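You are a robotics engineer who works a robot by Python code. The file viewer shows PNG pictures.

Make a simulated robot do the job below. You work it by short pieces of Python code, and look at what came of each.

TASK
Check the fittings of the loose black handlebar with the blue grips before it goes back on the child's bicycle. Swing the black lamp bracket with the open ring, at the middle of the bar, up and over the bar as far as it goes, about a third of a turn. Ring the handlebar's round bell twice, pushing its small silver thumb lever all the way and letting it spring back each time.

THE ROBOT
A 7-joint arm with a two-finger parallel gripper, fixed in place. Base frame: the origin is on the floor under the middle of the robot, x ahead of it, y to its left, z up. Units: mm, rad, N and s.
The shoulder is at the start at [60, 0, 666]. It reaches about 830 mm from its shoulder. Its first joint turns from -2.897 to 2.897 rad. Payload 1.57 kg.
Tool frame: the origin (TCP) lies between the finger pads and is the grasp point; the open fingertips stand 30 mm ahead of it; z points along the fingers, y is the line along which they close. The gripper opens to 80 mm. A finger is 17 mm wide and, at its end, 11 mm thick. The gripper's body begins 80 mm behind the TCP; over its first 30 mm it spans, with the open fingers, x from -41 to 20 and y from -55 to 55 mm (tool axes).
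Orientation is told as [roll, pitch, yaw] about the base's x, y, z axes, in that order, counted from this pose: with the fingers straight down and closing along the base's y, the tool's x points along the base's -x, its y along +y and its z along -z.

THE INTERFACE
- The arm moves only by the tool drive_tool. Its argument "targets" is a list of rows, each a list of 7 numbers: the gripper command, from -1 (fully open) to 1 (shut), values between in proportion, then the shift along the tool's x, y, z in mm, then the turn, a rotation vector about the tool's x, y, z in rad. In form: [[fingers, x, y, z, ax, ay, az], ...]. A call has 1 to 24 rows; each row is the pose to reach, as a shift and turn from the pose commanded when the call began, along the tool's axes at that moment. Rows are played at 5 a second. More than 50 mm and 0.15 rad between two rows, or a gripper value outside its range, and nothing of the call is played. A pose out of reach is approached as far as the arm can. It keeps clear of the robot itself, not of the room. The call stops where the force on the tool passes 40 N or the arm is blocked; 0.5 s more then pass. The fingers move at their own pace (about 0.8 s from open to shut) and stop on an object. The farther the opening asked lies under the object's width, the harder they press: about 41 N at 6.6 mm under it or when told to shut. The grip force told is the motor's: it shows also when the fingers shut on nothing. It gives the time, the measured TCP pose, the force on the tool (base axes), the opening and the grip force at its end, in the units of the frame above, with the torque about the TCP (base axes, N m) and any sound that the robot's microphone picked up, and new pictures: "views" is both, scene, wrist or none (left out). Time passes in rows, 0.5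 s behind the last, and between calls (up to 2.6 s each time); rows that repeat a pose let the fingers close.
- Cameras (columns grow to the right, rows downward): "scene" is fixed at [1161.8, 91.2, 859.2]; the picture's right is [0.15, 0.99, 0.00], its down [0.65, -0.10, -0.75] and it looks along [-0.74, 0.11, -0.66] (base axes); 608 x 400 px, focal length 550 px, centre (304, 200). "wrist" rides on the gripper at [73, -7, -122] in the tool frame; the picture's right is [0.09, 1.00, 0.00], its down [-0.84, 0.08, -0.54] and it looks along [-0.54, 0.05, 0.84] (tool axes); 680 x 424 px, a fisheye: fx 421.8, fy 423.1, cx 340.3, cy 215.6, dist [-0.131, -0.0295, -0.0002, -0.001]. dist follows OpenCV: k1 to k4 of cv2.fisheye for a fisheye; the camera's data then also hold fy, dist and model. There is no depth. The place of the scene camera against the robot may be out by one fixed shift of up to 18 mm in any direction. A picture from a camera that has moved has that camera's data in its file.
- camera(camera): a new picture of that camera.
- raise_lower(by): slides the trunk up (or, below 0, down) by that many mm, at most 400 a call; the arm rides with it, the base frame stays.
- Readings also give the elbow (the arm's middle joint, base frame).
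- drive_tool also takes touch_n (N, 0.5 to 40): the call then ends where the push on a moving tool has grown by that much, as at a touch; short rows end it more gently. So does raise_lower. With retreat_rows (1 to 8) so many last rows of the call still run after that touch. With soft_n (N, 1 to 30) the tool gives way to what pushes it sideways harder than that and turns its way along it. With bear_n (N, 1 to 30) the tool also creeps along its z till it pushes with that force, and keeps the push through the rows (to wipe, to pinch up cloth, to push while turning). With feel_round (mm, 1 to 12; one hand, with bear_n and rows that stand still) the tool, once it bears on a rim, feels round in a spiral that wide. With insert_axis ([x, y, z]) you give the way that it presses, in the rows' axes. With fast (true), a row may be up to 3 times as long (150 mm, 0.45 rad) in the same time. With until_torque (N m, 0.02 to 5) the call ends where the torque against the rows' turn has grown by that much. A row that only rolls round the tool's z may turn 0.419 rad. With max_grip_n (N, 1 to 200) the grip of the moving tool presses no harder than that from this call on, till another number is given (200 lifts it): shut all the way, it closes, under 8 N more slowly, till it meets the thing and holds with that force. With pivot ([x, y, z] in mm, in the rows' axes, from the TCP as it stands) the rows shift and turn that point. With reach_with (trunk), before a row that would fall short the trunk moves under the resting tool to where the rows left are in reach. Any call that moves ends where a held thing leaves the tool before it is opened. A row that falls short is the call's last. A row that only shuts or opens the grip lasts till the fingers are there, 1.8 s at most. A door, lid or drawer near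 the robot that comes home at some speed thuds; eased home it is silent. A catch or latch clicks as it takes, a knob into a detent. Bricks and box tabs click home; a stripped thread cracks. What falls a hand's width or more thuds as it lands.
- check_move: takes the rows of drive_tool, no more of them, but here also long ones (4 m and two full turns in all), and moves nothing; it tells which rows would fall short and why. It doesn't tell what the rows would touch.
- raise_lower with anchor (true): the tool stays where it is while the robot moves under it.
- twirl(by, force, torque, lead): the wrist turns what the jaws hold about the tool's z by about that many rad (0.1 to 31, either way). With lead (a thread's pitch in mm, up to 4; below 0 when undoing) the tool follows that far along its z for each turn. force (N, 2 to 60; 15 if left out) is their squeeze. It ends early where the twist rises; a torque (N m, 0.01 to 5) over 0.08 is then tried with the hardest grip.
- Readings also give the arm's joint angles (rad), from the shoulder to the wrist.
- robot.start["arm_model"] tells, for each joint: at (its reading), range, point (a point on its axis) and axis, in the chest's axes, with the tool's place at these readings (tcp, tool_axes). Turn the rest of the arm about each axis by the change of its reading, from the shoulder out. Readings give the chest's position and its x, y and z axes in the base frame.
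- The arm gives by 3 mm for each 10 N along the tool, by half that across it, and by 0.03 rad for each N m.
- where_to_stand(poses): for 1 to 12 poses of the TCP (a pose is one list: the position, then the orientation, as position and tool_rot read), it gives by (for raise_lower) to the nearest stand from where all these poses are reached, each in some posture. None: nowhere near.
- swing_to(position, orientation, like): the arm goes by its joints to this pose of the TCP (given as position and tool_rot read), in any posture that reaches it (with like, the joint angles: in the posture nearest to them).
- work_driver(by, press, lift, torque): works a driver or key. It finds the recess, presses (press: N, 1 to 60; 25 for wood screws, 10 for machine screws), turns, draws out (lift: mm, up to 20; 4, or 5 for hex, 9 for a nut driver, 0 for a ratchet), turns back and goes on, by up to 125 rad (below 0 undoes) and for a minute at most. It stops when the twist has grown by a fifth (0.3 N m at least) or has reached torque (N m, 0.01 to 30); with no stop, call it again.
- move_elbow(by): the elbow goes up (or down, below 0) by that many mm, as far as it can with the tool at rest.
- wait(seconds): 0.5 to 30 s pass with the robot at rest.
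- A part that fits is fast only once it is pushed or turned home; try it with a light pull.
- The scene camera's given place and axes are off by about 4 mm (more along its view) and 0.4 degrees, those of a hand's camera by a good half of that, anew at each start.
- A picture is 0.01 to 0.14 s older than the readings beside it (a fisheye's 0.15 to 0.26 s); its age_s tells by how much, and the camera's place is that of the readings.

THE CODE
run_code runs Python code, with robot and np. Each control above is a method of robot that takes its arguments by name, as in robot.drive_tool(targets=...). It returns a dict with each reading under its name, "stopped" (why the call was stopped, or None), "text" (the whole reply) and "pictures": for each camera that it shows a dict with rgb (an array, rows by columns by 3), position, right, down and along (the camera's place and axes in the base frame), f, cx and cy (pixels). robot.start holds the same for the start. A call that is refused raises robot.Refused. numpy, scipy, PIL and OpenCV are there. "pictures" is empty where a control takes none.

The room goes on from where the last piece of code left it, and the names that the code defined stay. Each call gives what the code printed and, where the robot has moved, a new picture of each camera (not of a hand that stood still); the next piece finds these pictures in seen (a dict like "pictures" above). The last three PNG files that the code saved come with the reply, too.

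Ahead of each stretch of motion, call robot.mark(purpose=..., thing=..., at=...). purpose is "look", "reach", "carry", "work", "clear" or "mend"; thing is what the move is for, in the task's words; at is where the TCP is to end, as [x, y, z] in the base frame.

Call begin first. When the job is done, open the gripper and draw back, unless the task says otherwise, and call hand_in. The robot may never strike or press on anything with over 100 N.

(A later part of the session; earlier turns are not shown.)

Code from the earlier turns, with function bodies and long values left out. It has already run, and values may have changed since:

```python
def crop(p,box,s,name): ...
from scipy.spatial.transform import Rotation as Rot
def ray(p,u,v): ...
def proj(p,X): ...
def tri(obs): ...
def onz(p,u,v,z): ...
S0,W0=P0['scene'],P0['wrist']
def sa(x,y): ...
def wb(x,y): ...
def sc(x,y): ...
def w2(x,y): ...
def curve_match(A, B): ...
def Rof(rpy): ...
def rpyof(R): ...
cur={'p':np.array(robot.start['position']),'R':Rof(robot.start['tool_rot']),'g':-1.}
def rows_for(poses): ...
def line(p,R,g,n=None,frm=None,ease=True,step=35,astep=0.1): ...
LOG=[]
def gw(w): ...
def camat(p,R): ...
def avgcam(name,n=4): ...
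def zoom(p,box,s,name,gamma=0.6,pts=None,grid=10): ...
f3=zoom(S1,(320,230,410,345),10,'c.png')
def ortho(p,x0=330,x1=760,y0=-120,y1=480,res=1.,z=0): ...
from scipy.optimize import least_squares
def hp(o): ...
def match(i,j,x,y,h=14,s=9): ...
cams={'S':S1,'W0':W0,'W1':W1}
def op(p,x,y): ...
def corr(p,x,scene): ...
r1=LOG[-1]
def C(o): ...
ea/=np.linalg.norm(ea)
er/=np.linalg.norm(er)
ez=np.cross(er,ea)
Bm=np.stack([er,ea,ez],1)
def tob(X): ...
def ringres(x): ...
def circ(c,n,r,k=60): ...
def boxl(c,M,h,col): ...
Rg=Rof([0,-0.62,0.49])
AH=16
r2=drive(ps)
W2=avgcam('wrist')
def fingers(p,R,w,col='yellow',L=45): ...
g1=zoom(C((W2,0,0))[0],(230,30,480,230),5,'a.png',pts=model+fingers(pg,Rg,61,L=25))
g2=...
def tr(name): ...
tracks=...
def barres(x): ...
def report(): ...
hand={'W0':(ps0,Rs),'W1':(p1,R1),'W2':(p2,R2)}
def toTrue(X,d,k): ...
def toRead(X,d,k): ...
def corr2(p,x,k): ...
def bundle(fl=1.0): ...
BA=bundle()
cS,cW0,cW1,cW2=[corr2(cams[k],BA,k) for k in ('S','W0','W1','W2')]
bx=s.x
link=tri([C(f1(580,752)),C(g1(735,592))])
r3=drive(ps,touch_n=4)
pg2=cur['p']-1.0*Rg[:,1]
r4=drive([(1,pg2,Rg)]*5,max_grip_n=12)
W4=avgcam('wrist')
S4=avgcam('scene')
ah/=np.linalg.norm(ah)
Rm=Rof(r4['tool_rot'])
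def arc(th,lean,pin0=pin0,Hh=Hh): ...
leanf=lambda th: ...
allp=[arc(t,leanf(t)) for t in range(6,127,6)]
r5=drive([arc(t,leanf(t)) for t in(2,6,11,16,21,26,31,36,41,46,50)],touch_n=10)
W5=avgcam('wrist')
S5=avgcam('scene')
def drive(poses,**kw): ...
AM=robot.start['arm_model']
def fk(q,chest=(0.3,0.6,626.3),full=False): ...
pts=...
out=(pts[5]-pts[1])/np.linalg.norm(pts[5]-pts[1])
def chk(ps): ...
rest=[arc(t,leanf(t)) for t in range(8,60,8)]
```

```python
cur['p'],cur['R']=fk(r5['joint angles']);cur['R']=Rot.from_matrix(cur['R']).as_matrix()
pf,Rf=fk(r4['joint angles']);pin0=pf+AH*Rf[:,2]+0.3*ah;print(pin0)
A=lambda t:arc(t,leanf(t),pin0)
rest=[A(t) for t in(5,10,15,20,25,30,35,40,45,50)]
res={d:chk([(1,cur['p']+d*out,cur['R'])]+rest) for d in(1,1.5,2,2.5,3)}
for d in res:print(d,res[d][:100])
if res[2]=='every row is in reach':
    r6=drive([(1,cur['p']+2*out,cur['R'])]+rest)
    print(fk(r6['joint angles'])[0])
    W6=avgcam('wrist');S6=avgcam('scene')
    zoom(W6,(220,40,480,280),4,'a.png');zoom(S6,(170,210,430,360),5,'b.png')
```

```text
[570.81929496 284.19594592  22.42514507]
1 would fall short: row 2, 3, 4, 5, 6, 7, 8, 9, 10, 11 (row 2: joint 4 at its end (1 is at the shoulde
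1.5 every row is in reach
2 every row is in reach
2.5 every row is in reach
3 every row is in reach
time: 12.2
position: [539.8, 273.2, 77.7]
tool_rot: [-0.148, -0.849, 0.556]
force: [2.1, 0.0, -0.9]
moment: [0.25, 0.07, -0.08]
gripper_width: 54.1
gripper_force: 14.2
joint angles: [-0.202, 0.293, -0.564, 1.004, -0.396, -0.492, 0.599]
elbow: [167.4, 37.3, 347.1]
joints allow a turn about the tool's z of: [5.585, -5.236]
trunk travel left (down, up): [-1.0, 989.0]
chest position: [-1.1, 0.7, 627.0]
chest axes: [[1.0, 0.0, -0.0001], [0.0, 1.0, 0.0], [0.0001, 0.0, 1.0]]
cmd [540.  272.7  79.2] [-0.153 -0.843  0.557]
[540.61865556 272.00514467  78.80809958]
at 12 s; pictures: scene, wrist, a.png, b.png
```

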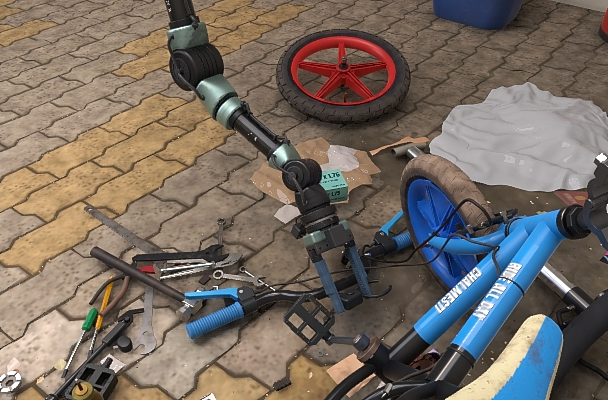

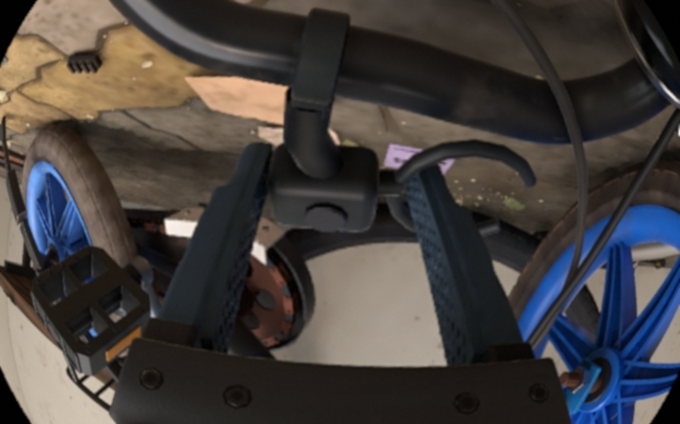

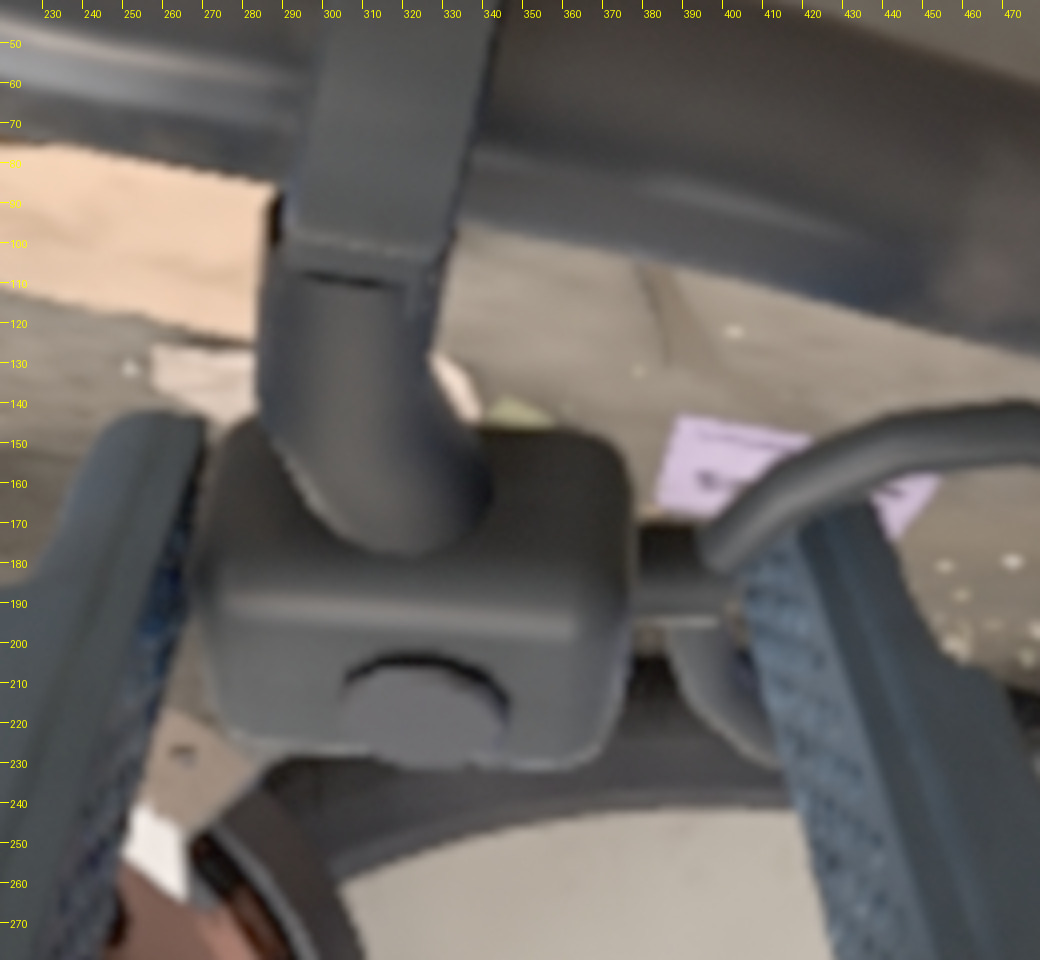

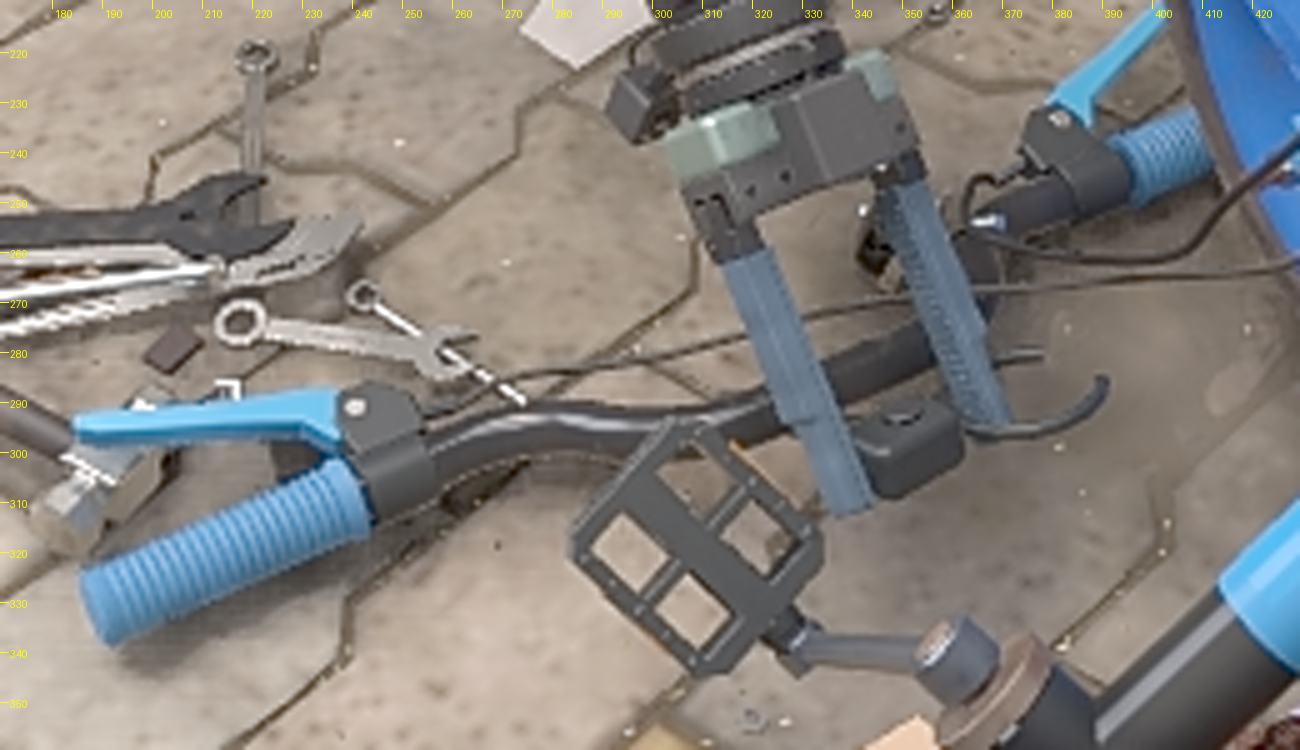

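```python
h4=zoom(W4,(250,0,560,260),4,'a.png',gamma=0.5);h6=zoom(W6,(250,0,560,260),4,'b.png',gamma=0.5)
k6=zoom(S6,(310,220,410,325),10,'c.png')
print(robot.wait.__doc__)
```

```text
None
at 12 s; pictures: a.png, b.png, c.png
```

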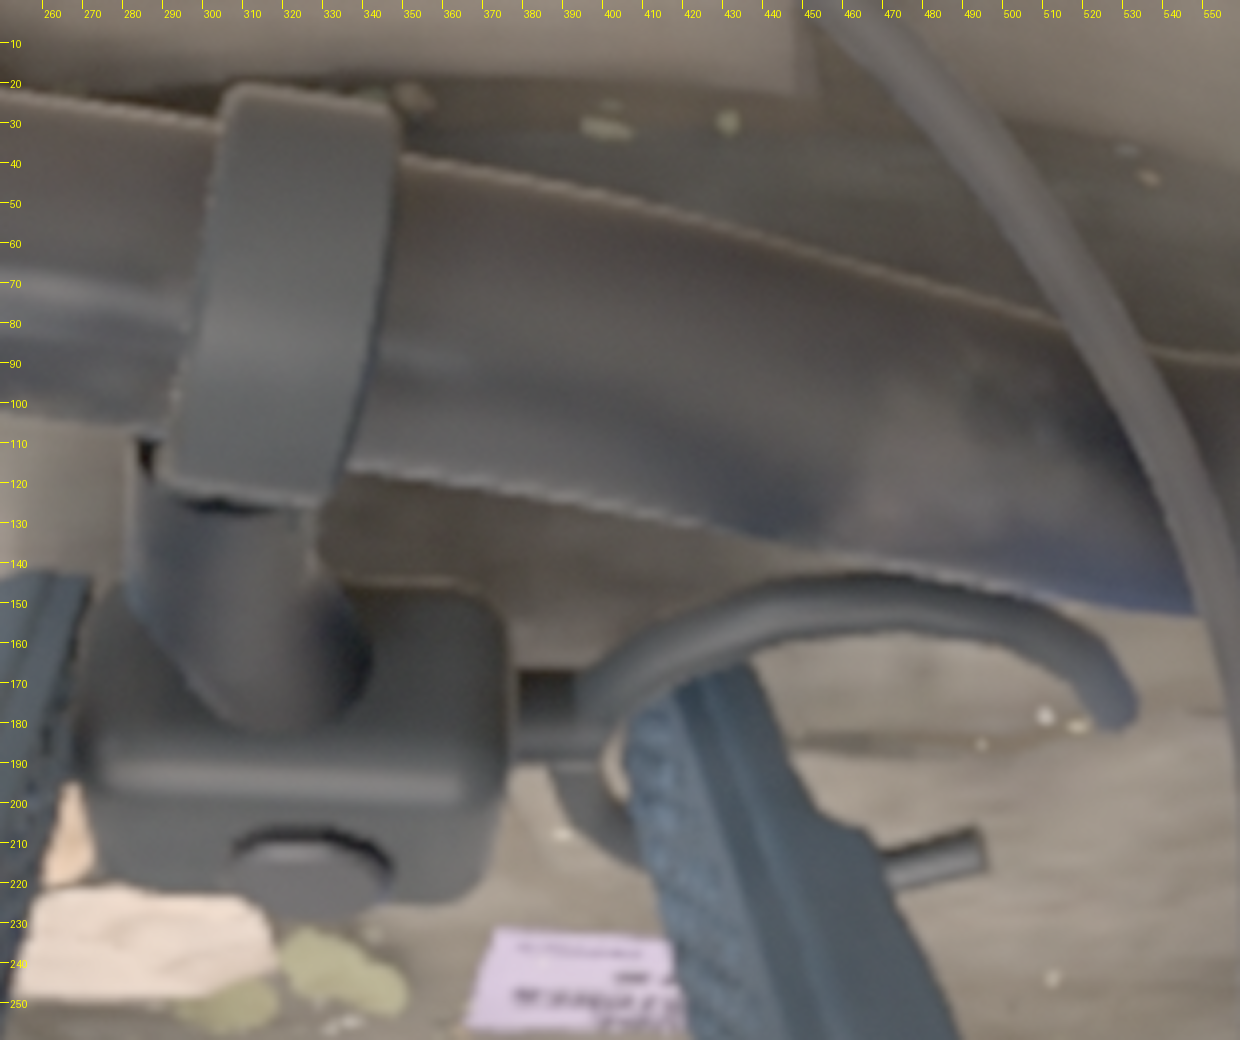

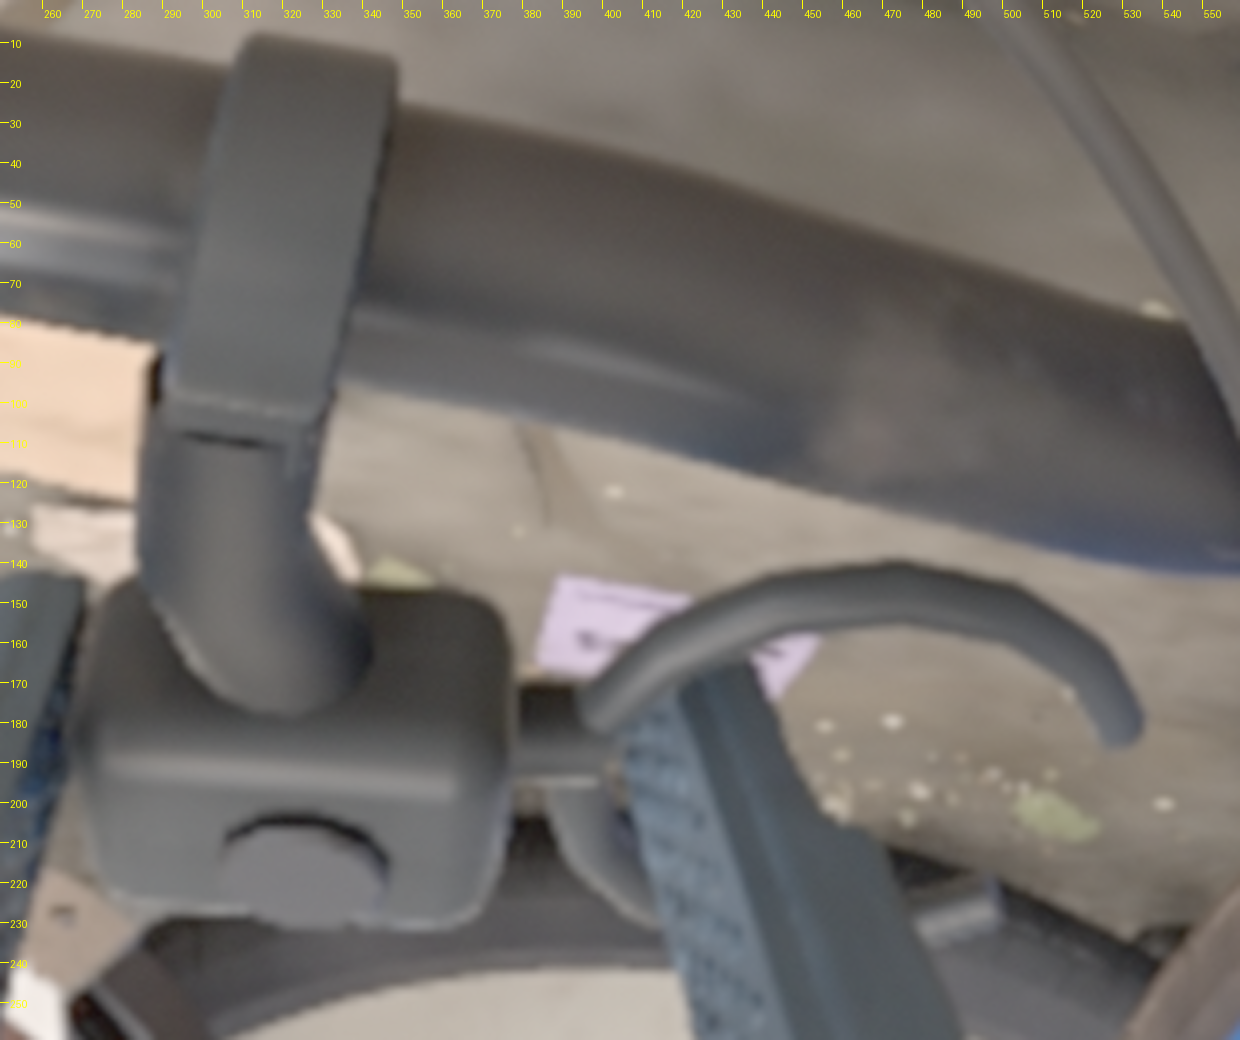

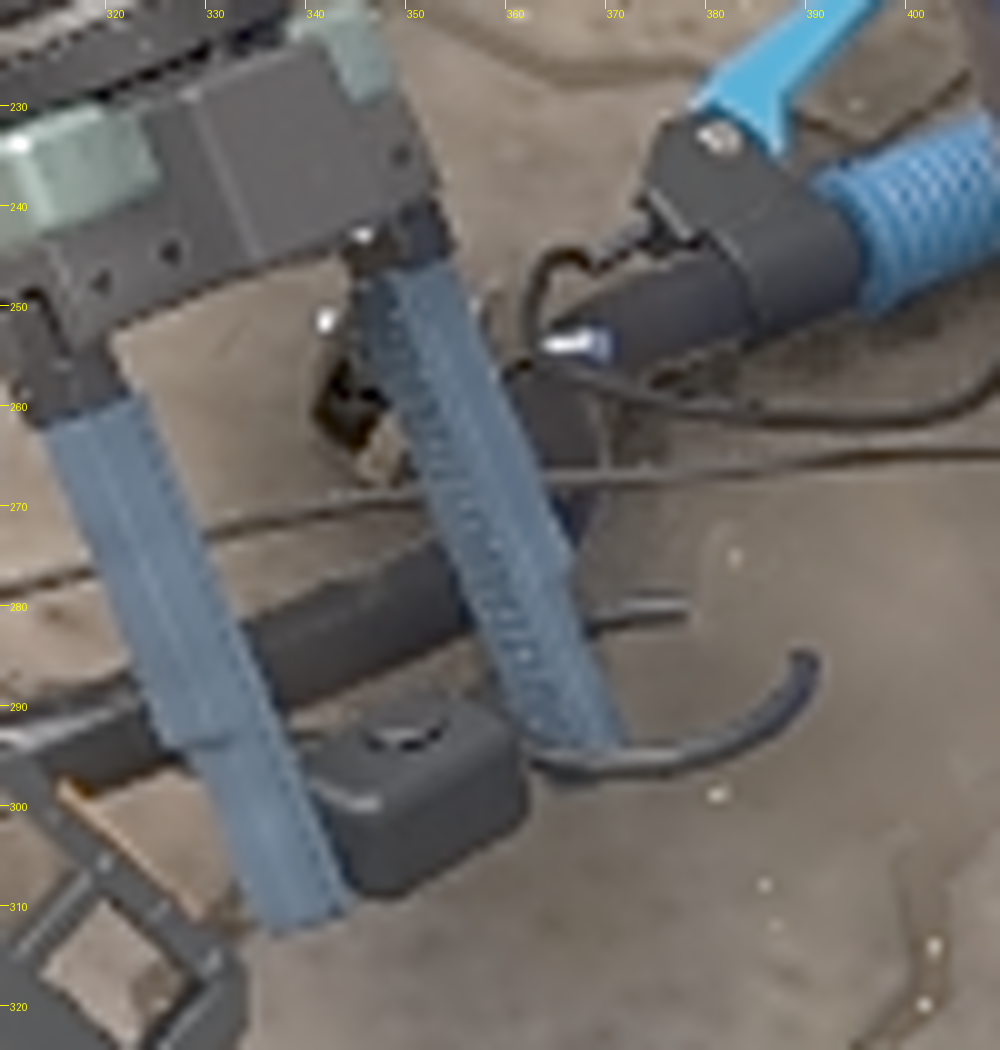

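```python
MP=dict(BA['pts']);MP['clamp']=np.array([518.9,245.5,22.8]);MP['link']=link[0]
MP['tip1']=tri([C(f3(622,689)),C(wb(595,689)),C((W2,496,146))])[0];MP['tip2']=tri([C(f3(742,795)),C(wb(592,818)),C(g1(1208,747))])[0]
print(tri([C(f3(622,689)),C(wb(595,689)),C((W2,496,146))]),tri([C(f3(742,795)),C(wb(592,818)),C(g1(1208,747))]))
MP['gripL']=tri([C(sa(88,603)),C((W0,263,194))])[0]
AX=ea+bx[2]*er+bx[3]*ez;AX/=np.linalg.norm(AX)
FL={k:tri([(corr2(cams[n],BA,n),*v) for n,v in tracks[i][0].items()])[0] for k,i in(('sp1',25),('sp2',26),('purple',27),('sp3',19))}
BRK=('neck','button','link','tip1','tip2')
def place(x,X,brk=False):
    X=np.array(X,float)-MP['clamp']
    if brk:X=Rot.from_rotvec(-AX*x[6]).apply(X)
    return Rot.from_rotvec(x[3:6]).apply(X)+MP['clamp']+x[:3]
def fitstate(key,r,W,obsS,obsW,barW=(),barS=(),tips=(),x0=None,prior=None):
    hand[key]=(np.array(r['position']),Rof(r['tool_rot']));cams_x[key]=W
    def pt(x,n): return FL[n] if n in FL else place(x,MP[n],n in BRK)
    def res(x):
        d={'g':BA['g'],key:x[7:13]};cw=corr2(W,d,key);o=[(x[7:10]-BA['W2'][:3]*0)/1.2,(x[10:13]-np.array([-0.002,0.012,0]))/0.007]
        for n,v in obsS.items():o.append((proj(cS,pt(x,n))[0]-v)/(1.2 if n=='gripL' else 0.5))
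        for n,v in obsW.items():o.append((proj(cw,pt(x,n))[0]-v)/1.5)
        for X,v in tips:o.append((proj(cS,toTrue(hand[key][0]+hand[key][1]@X,d,key))[0]-v)/1.0)
        P=place(x,MP['clamp']);a=Rot.from_rotvec(x[3:6]).apply(AX)
        for c,L in((cw,barW),(cS,barS)):
            for v in L:
                oo,dd=ray(c,*v);o.append([(oo-P)@np.cross(dd,a)/np.linalg.norm(np.cross(dd,a))/0.8])
        if prior is not None:o.append(prior(x))
        return np.concatenate(o)
    s=least_squares(res,np.zeros(13) if x0 is None else x0,loss='soft_l1',f_scale=1.5,x_scale='jac');x=s.x
    sd=np.sqrt(np.diag(np.linalg.inv(s.jac.T@s.jac)))
    BA[key]=x[7:13]
    print(key,'shift(r,a,z)',(x[:3]@Bm).round(1),'rot deg (r,a,z)',np.degrees(x[3:6]@Bm).round(1),'hinge',np.degrees(x[6]).round(1),'+-',np.degrees(sd[6]).round(1),'hand err',x[7:].round(3))
    print(' res',s.fun.round(1))
    Hr=toRead(place(x,MP['clamp']),BA,key);ar=Rot.from_rotvec(-x[10:13]).apply(Rot.from_rotvec(x[3:6]).apply(AX))
    p,R=hand[key];print(' hinge as read',Hr.round(1),'in tool',(R.T@(Hr-p)).round(1),(R.T@ar).round(3))
    return x,R.T@(Hr-p),R.T@ar
cams_x={}
U=lambda o:np.array(o[1:])
b5=lambda x,y:np.array([170+x/5-.5,210+y/5-.5])
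x4,Ht4,at4=fitstate('W4',r4,W4,{'pivL':b5(371,438),'pivR':b5(1079,127),'gripL':b5(108,657),'button':U(g2(460,680)),'tip1':U(g2(718,489)),'tip2':U(g2(838,598))},
  {'neck':U(h4(228,506)),'button':U(h4(313,878)),'link':U(h4(548,722)),'tip1':U(h4(1113,712)),'tip2':U(h4(978,851)),'clamp':U(h4(288,295)),'purple':U(h4(496,928)),'sp1':(99.5,151.5),'sp2':(89,176)},
  barW=[U(h4(*q)) for q in[(100,266),(450,321),(700,372)]])
x6,Ht6,at6=fitstate('W6',r6,W6,{'pivL':b5(355,407),'pivR':U(k6(718,137)),'belltop':U(k6(326,321)),'gripL':b5(95,608),'button':U(k6(400,722)),'tip1':U(k6(684,610)),'tip2':U(k6(803,658))},
  {'neck':U(h6(225,438)),'button':U(h6(305,875)),'link':U(h6(550,735)),'tip1':U(h6(1118,728)),'tip2':U(h6(994,896)),'clamp':U(h6(288,222)),'purple':U(h6(558,577)),'sp1':(147.5,65),'sp2':(141,86)},
  barW=[U(h6(*q)) for q in[(100,193),(450,261),(700,317)]],barS=[U(k6(350,638))],x0=np.r_[0,0,20,0,0,0,0,np.zeros(6)])
for n in('pivL','pivR','gripL','belltop'):print(n,(place(x6,MP[n])-MP[n]).round(1))
```

```text
(array([521.5, 342.3,  19.4]), [0.3, 0.7, 0.5]) (array([553. , 355.8,  22.1]), [1.4, 0.7, 1.2])
W4 shift(r,a,z) [-0.5 -0.4  0.9] rot deg (r,a,z) [-0.1 -1.1 -0.2] hinge -1.5 +- 2.1 hand err [ 0.799 -0.296 -0.245  0.003  0.008 -0.005]
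 res [ 0.7 -0.2 -0.2  0.7 -0.5 -0.7  0.7  0.4 -0.3 -0.2  0.1 -0.8  0.7 -0.5
  0.2 -0.6 -0.7  0.5  0.9 -0.7  0.1 -0.3 -3.4  0.2  1.3 -0.9 -0.8  0.8
 -0.3  0.2  0.1  0.9  0.6  1.  -0.2 -3.6 -0.5 -0.2 -0.2]
 hinge as read [519.2 245.   24.5] in tool [ 49.9  -8.5 -21.7] [-0.102  0.991  0.088]
W6 shift(r,a,z) [-15.7   0.   23.7] rot deg (r,a,z) [ -1.3 -19.3  -0.6] hinge 2.6 +- 1.9 hand err [ 0.05  -0.516 -0.147  0.002  0.008 -0.008]
 res [ 0.  -0.4 -0.1  0.6 -0.6 -1.2  0.3 -0.2 -0.4 -0.4 -0.3  0.6 -0.2  0.3
  1.   0.3  1.1 -0.2 -0.3  1.1  1.4  0.3  1.1 -0.2 -3.4  0.7  0.5 -1.4
 -1.6  2.  -0.7 -0.3  0.2  0.6  1.7  1.3 -2.2 -3.4  0.1  0.8  0.5  3.4]
 hinge as read [505.3 241.4  47.6] in tool [ 53.1 -10.9 -13.2] [-0.114  0.993  0.021]
pivL [-17.8  -5.7  -0.6]
pivR [-14.4  -4.5  -8.8]
gripL [-12.4  -4.3  10.6]
belltop [-14.4  -4.6  -4.8]
at 12 s; pictures: none, as the robot has not moved
```

```python
def lean_of(R): return np.degrees(np.arctan2(R[:,2]@er,-R[2,2]))
def align(R,at,a):
    v=R@at;c=np.cross(v,a);return Rot.from_rotvec(c/np.linalg.norm(c)*np.arcsin(np.linalg.norm(c))).as_matrix()@R
Hgoal=np.array([520.3,245.3,24.0]);ah=np.array([-0.353,0.9356,0.0]);ah/=np.linalg.norm(ah)
def stroke(Ht,at,lean_end,n,Hgoal=Hgoal,frac=0.7):
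    Ra=cur['R'];Ha=cur['p']+Ra@Ht;Rb=align(Ra,at,ah);fix=Rot.from_matrix(Rb@Ra.T).as_rotvec();d=np.radians(lean_end-lean_of(Rb));ps=[]
    for i in range(1,n+1):
        s=i/n;s=0.5*s+0.5*(3*s*s-2*s**3);u=min(1,s/frac)
        R=Rot.from_rotvec(-ah*d*s).as_matrix()@Rot.from_rotvec(fix*u).as_matrix()@Ra
        ps.append((1,Ha+(Hgoal-Ha)*u-R@Ht,R))
    return ps
print(lean_of(cur['R']))
ps=stroke(Ht6,at6,69,10)
for g,p,R in ps[::3]:print(p.round(1),rpyof(R).round(2),'cam',camat(p,R)['position'].round())
t=chk(ps);print(t)
if t=='every row is in reach':
    robot.mark(purpose='work',thing='black lamp bracket',at=ps[-1][1].round(1).tolist())
    r7=drive(ps,max_grip_n=30,touch_n=15)
    W7=avgcam('wrist');S7=avgcam('scene')
    h7=zoom(W7,(250,0,560,260),4,'a.png',gamma=0.5);zoom(S7,(170,210,430,360),5,'b.png');k7=zoom(S7,(310,220,410,325),10,'c.png')
```

```text
48.865791509180184
[540.7 272.9  77.9] [-0.16 -0.87  0.56] cam [415. 208. 102.]
[544.  273.3  71.3] [-0.17 -0.97  0.58] cam [417. 207.  80.]
[546.3 273.4  64.5] [-0.21 -1.1   0.62] cam [420. 207.  54.]
[542.8 272.1  67.5] [-0.27 -1.19  0.67] cam [418. 206.  45.]
every row is in reach
time: 14.6
position: [546.0, 270.7, 67.1]
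tool_rot: [-0.324, -1.184, 0.729]
force: [2.7, -2.0, 0.9]
moment: [-0.4, 0.0, 0.21]
gripper_width: 53.8
gripper_force: 22.6
joint angles: [-0.281, 0.368, -0.656, 0.595, -1.97, -0.421, 2.297]
elbow: [181.2, 51.3, 356.7]
joints allow a turn about the tool's z of: [0.698, -5.585]
trunk travel left (down, up): [-1.0, 989.0]
chest position: [-1.2, 0.7, 627.0]
chest axes: [[1.0, 0.0, 0.0002], [0.0, 1.0, -0.0001], [-0.0002, 0.0001, 1.0]]
cmd [542.8 272.1  67.5] [-0.269 -1.19   0.672]
at 15 s; pictures: scene, wrist, a.png, b.png, c.png
```

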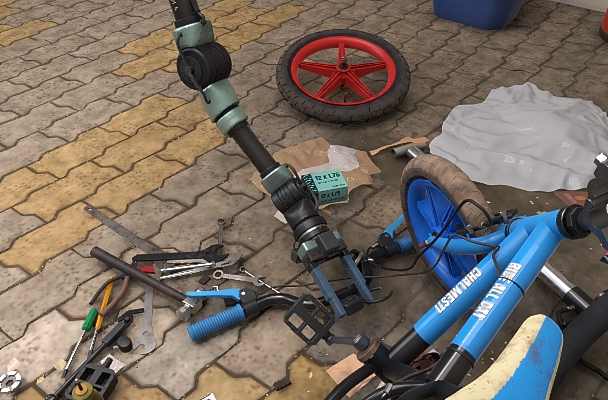

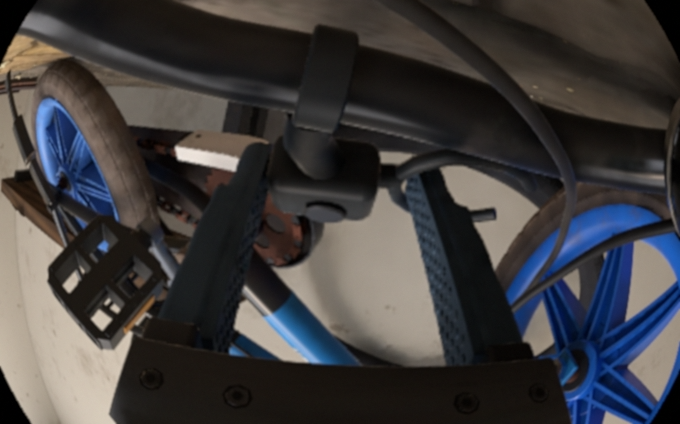

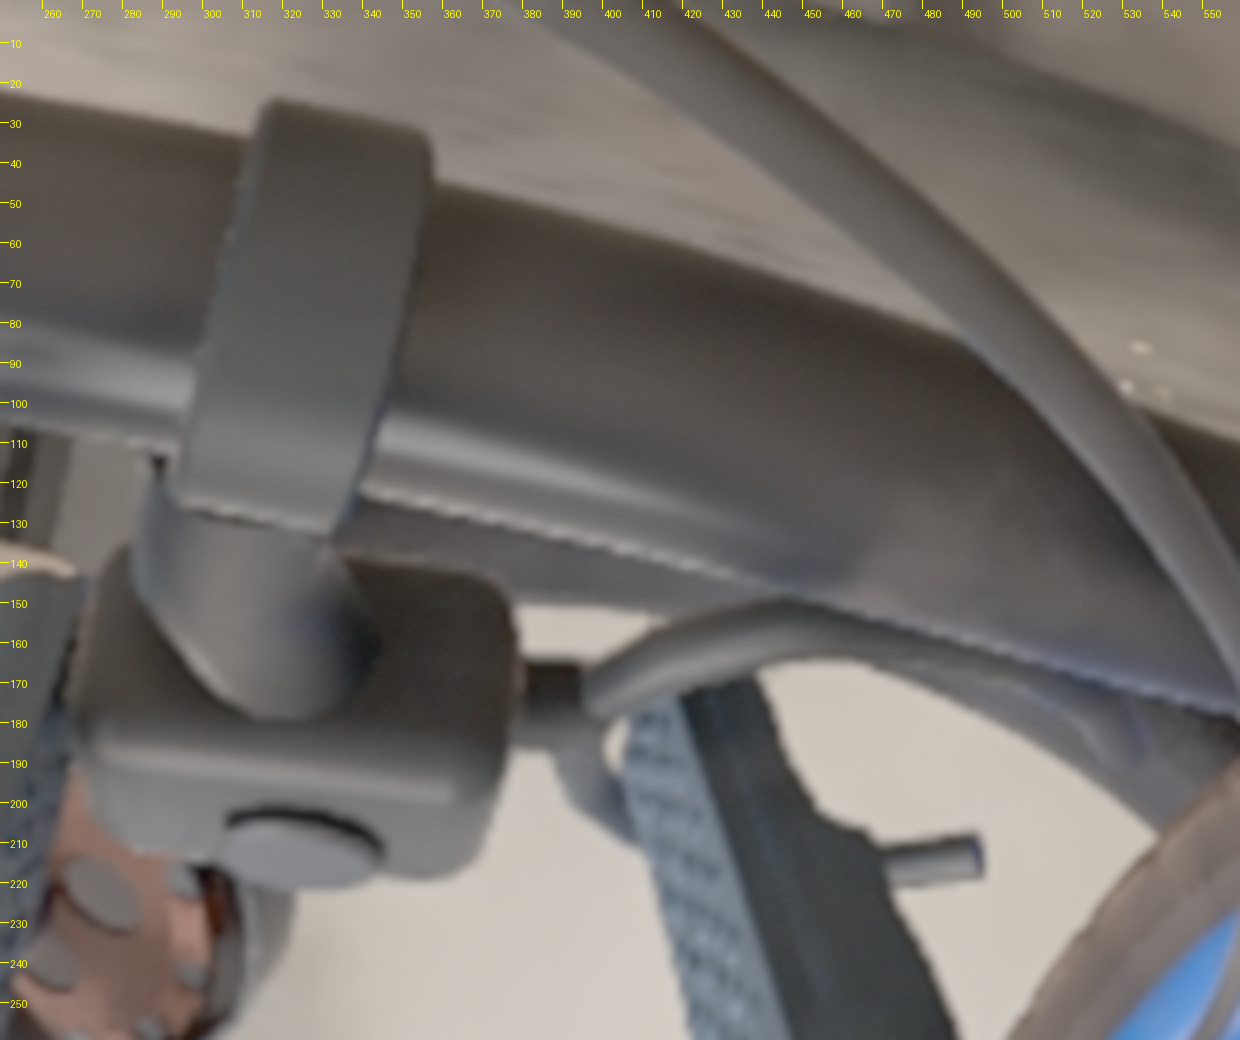

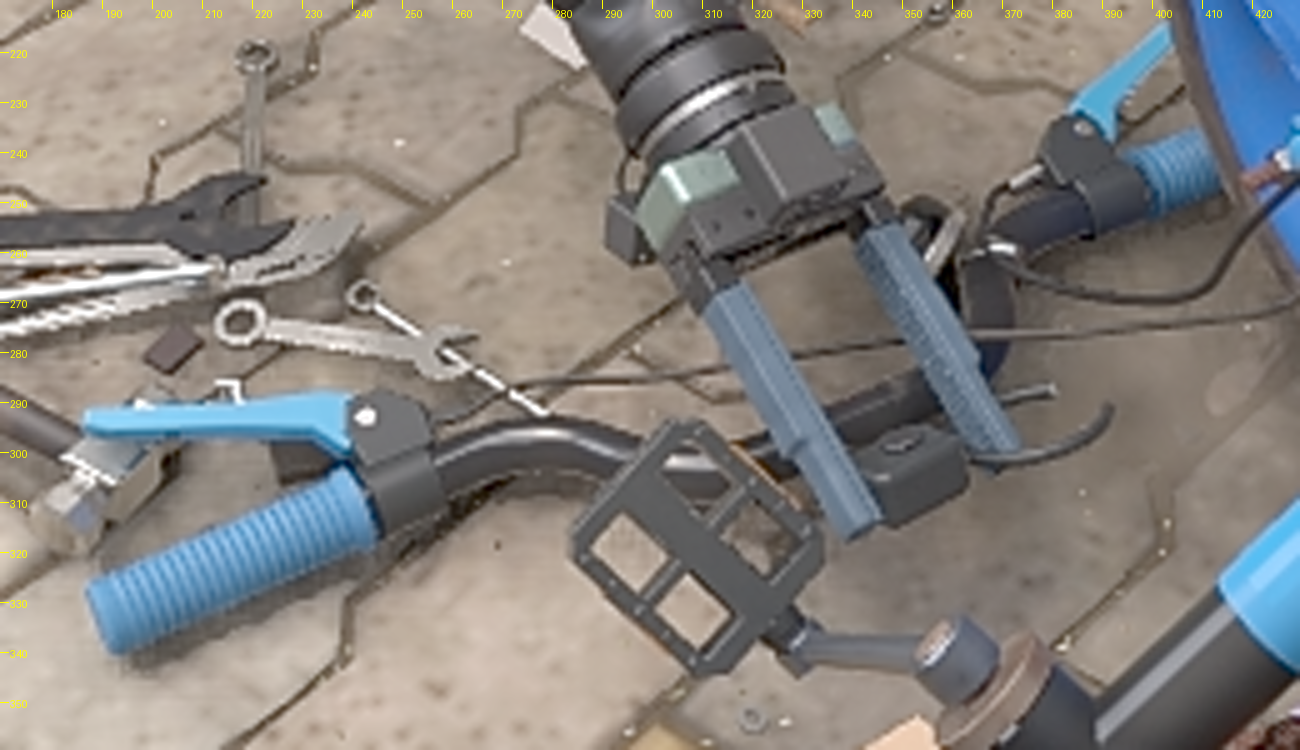

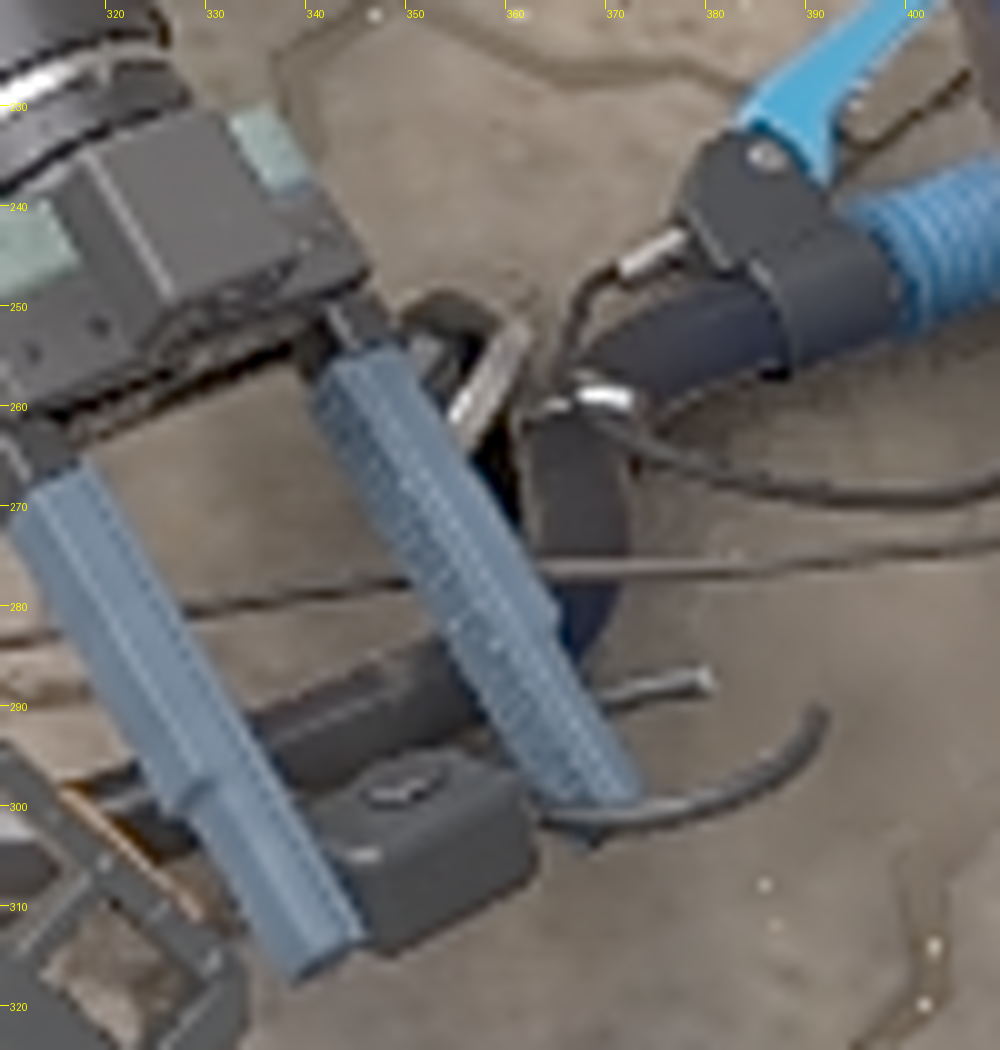

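```python
x7,Ht7,at7=fitstate('W7',r7,W7,{'pivL':b5(366,415),'pivR':U(k7(766,155)),'gripL':b5(102,617),'button':U(k7(408,784)),'tip1':U(k7(706,678)),'tip2':U(k7(818,713))},
  {'button':U(h7(303,850)),'link':U(h7(550,706)),'tip1':U(h7(1122,745)),'tip2':U(h7(977,857)),'clamp':U(h7(308,318))},
  barW=[U(h7(*q)) for q in[(100,273),(450,345),(700,404)]],barS=[U(k7(350,708))],tips=[((0,-31,29),U(k7(320,953)))],x0=x6)
for n in('pivL','pivR','gripL','belltop'):print(n,(place(x7,MP[n])-MP[n]).round(1))
print(fk(r7['joint angles'])[0], Rot.from_matrix(Rof(r7['tool_rot'])@cur['R'].T).as_rotvec())
```

```text
W7 shift(r,a,z) [-7.9  0.3  9. ] rot deg (r,a,z) [-0.2 -9.3 -2.4] hinge 18.4 +- 1.5 hand err [-1.006  0.061  0.91  -0.002  0.009 -0.002]
 res [-0.8  0.1  0.8  0.  -0.4 -0.3  0.3  0.2 -0.4 -0.3 -0.1  0.2 -0.3 -1.2
  0.6 -0.3 -1.   1.1  1.3 -0.3 -2.5  0.1  1.2 -0.8 -0.9  0.3  0.4 -0.1
  1.7  2.6 -0.5 -0.2 -0.6 -0.4]
 hinge as read [513.3 243.6  32.4] in tool [ 48.2  -6.8 -25.3] [-0.15   0.987  0.059]
pivL [-15.7  -1.9  -4.1]
pivR [-3.5  2.6 -4.7]
gripL [-16.4  -3.2  -0.3]
belltop [-6.7  1.2 -3.8]
[544.67030151 272.41967349  67.97228473] [-0.01948133 -0.00865935  0.00618074]
at 15 s; pictures: none, as the robot has not moved
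```

```python
def natR(th,lean):
    Q=Rot.from_rotvec(-ah*np.radians(th)).as_matrix()
    return Q@Rg@Rot.from_rotvec([0,np.radians(th-(lean-lean_of(Rg))),0]).as_matrix()
Rn=natR(27.7,68.5);print(lean_of(Rn),Rn.T@ah,Rot.from_matrix(Rn@cur['R'].T).as_rotvec()@Bm)
Hg=np.array([518.5,244.7,24.0]);Ht=np.array([48.2,-8.2,-25.3]);pn=Hg-Rn@Ht
print(pn,camat(pn,Rn)['position'])
ps=[(1,cur['p'],cur['R'])]+line(pn,Rn,1,n=5)
t=chk(ps);print(t)
if t=='every row is in reach':
    robot.mark(purpose='work',thing='black lamp bracket',at=pn.round(1).tolist())
    r8=drive(ps,max_grip_n=200,touch_n=12)
    W8=avgcam('wrist');S8=avgcam('scene')
    h8=zoom(W8,(250,0,560,260),4,'a.png',gamma=0.5);zoom(S8,(170,210,430,360),5,'b.png');k8=zoom(S8,(310,220,410,325),10,'c.png')
```

```text
68.48555739493993 [-0.0972211   0.9916632   0.08457042] [0.03843979 0.00926179 0.05363512]
[550.40333407 272.72359722  59.03462964] [428.83592335 200.56568001  36.77975077]
every row is in reach
time: 16.4
position: [550.4, 272.6, 58.1]
tool_rot: [-0.218, -1.187, 0.674]
force: [-1.6, 0.5, -1.1]
moment: [-0.15, -0.12, 0.22]
gripper_width: 52.7
gripper_force: 36.7
joint angles: [-0.286, 0.461, -0.799, 0.424, -2.08, -0.443, 2.594]
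elbow: [200.1, 65.1, 366.4]
joints allow a turn about the tool's z of: [0.349, -5.76]
trunk travel left (down, up): [-1.0, 989.0]
chest position: [-1.0, 0.7, 627.0]
chest axes: [[1.0, 0.0, -0.0002], [0.0, 1.0, -0.0001], [0.0002, 0.0001, 1.0]]
cmd [550.4 272.7  59. ] [-0.162 -1.191  0.626]
at 16 s; pictures: scene, wrist, a.png, b.png, c.png
```

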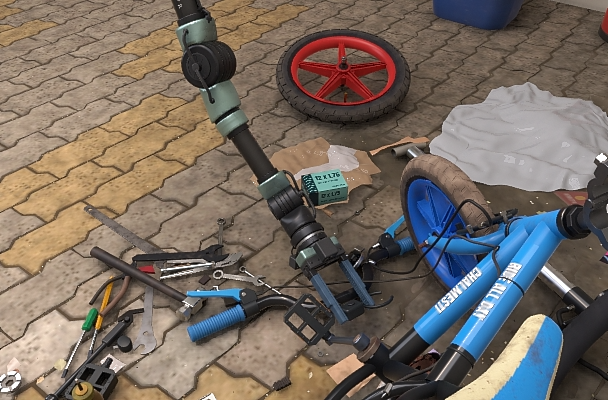

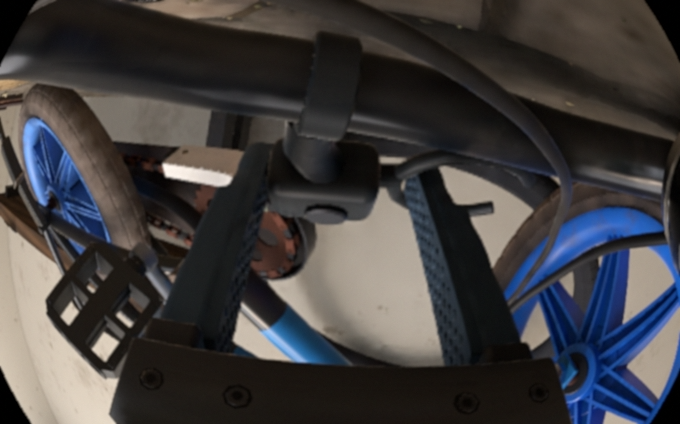

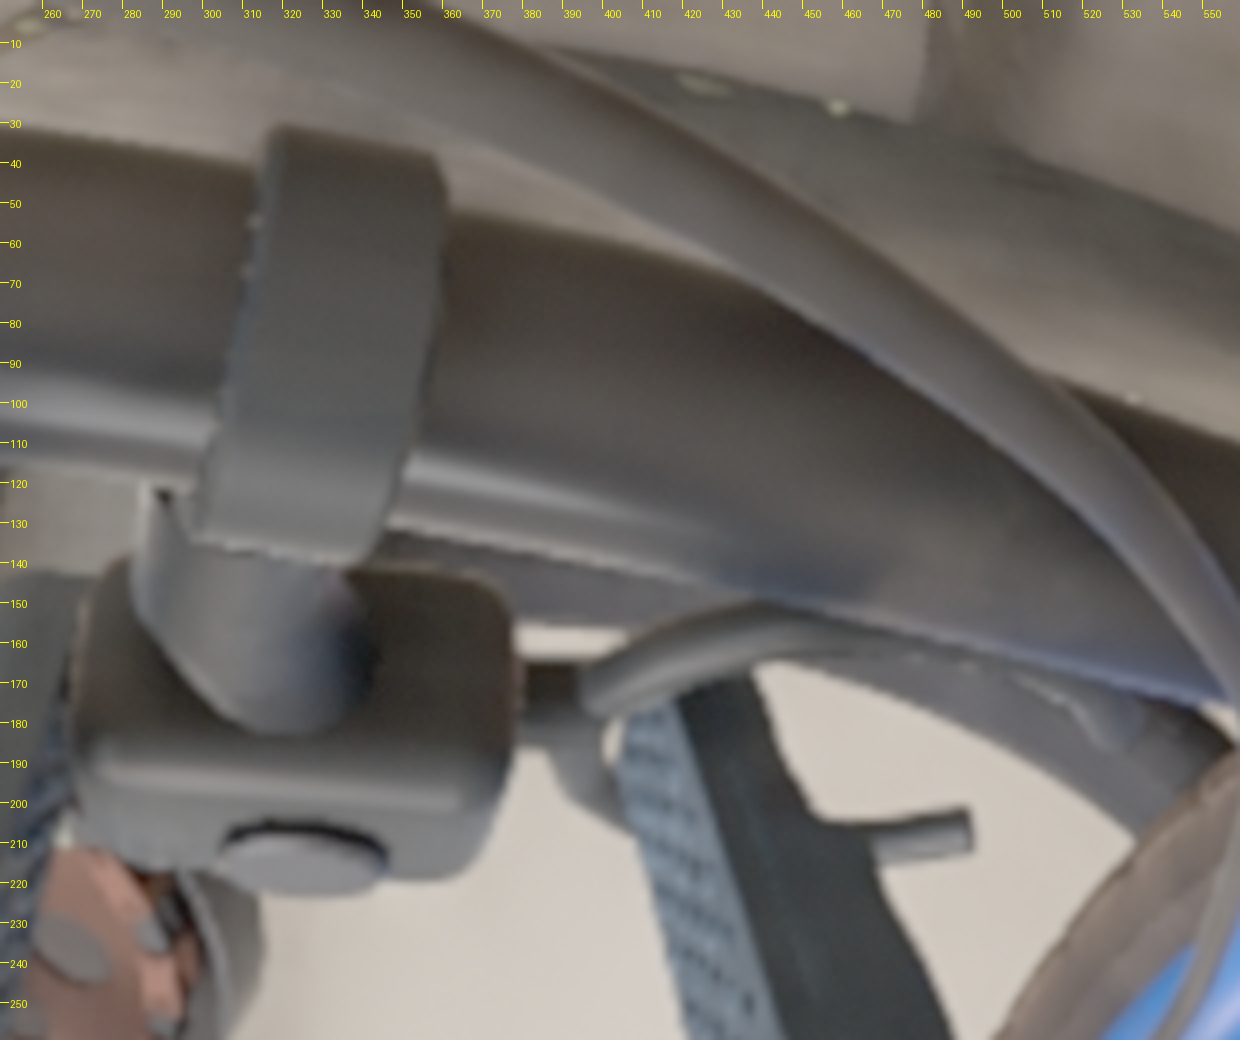

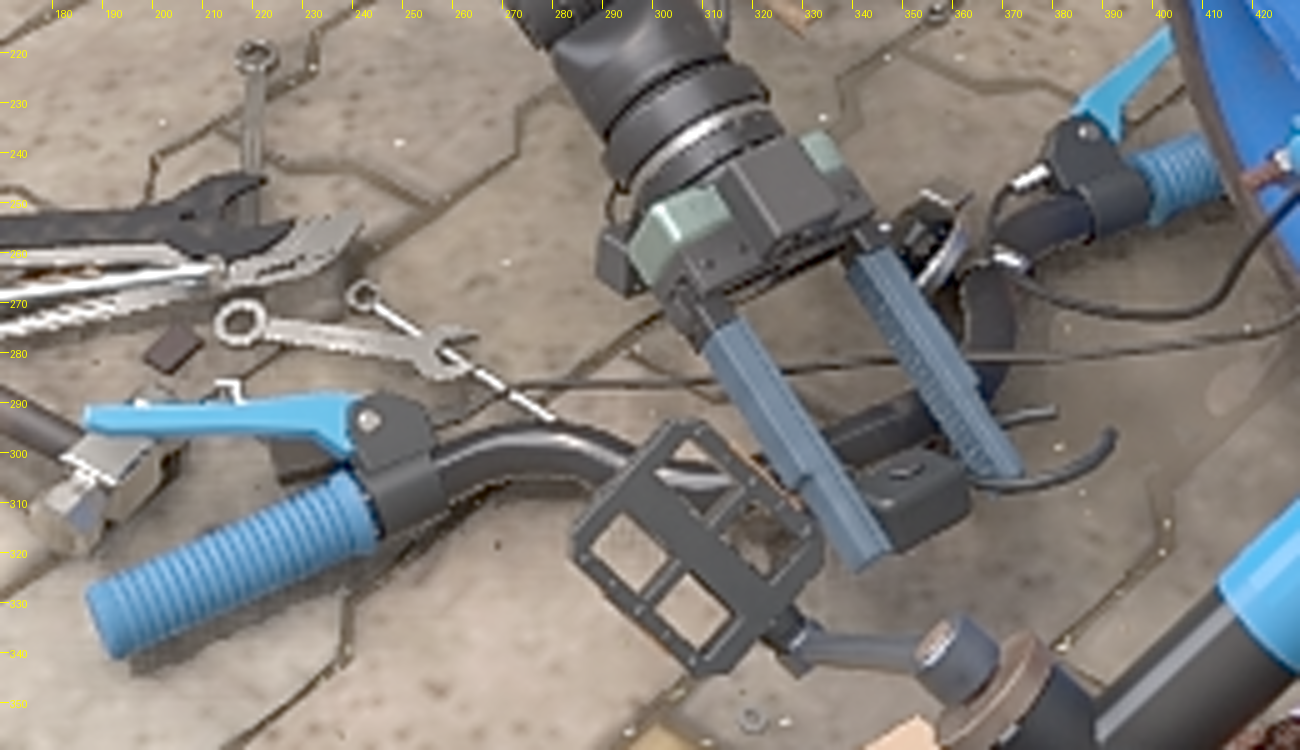

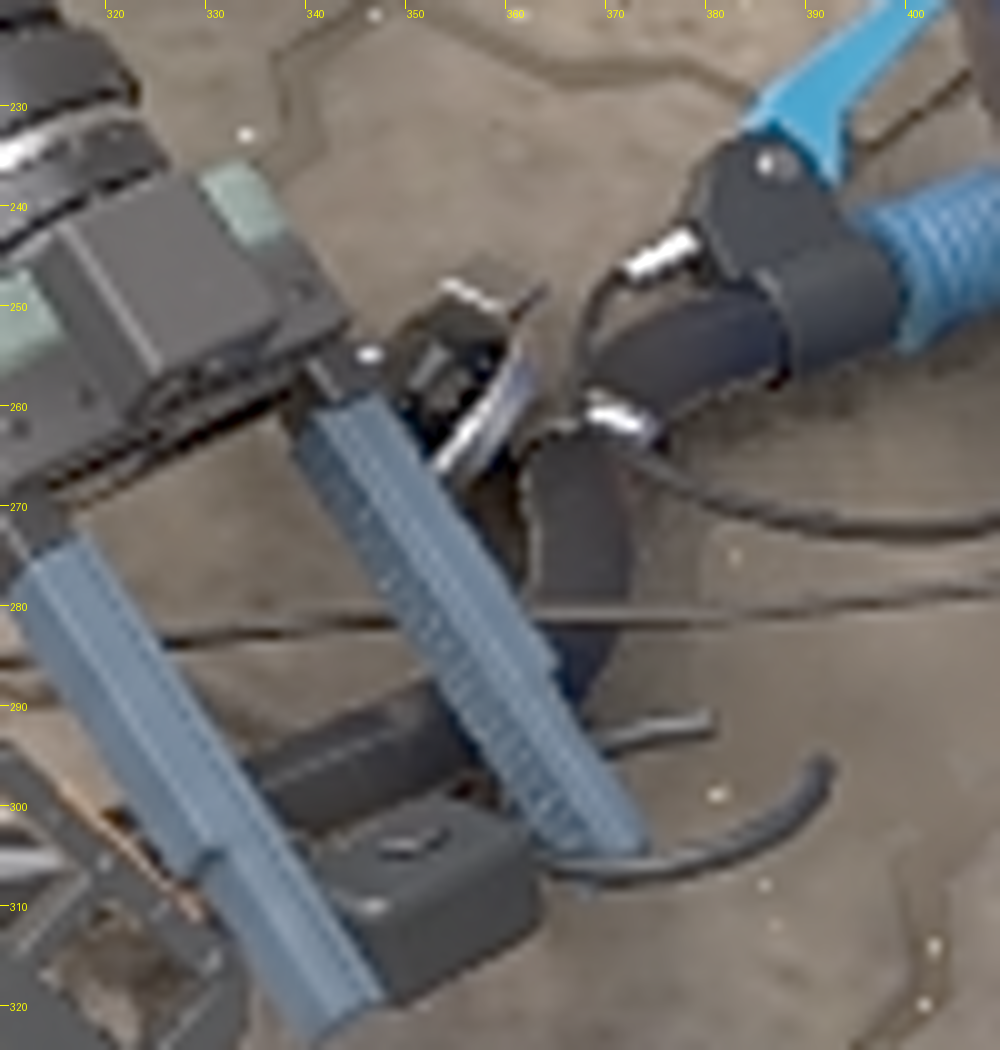

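```python
x8,Ht8,at8=fitstate('W8',r8,W8,{'pivL':b5(368,420),'pivR':U(k8(774,163)),'belltop':U(k8(369,354)),'gripL':b5(102,622),'button':U(k8(418,838)),'tip1':U(k8(708,723)),'tip2':U(k8(822,765))},
  {'button':U(h8(305,862)),'link':U(h8(550,704)),'tip1':U(h8(1115,730)),'tip2':U(h8(966,830)),'clamp':U(h8(322,343))},
  barW=[U(h8(*q)) for q in[(100,306),(480,374),(700,428)]],barS=[U(k8(350,750))],tips=[((0,-31,29),U(k8(340,1015)))],x0=x7)
for n in('pivL','pivR','gripL','belltop'):print(n,(place(x8,MP[n])-MP[n]).round(1))
MP['pin']=place(np.zeros(7),toTrue(np.array([571.5,284.4,22.0]),BA,'W4'));BRK=BRK+('pin',)
print(MP['pin'],tob(MP['pin'])-tob(MP['clamp']))
pin8=toRead(place(x8,MP['pin'],True),BA,'W8');print('pin',pin8,hand['W8'][1].T@(pin8-hand['W8'][0]))
```

```text
W8 shift(r,a,z) [-5.  -0.3  0.4] rot deg (r,a,z) [-0.1 -2.1 -2.3] hinge 23.9 +- 1.6 hand err [-0.84   0.395  0.902 -0.003  0.009 -0.001]
 res [-0.7  0.3  0.8 -0.2 -0.5 -0.2  0.6  0.4 -0.1 -0.5 -0.3 -0.1 -0.1  0.3
 -1.  -1.6  0.7 -0.1 -1.1  1.1  1.6 -0.6 -3.1  0.3  0.9 -1.9 -0.8  0.6
  0.4  0.6  2.4  2.  -0.4 -0.2  0.2 -0.4]
 hinge as read [516.1 243.7  23.8] in tool [ 48.6  -7.4 -27.8] [-0.129  0.985  0.113]
pivL [-11.5  -1.1  -2.4]
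pivR [ 0.5  3.3 -3. ]
gripL [-14.7  -3.3  -1.4]
belltop [-3.   1.8 -2.7]
[570.99590177 284.13289227  20.9392173 ] [62.41654334 17.64322968 -1.68446547]
pin [564.17576681 278.5288471   50.00869588] [ 2.08681337 -0.31556986 16.90969566]
at 16 s; pictures: none, as the robot has not moved
```

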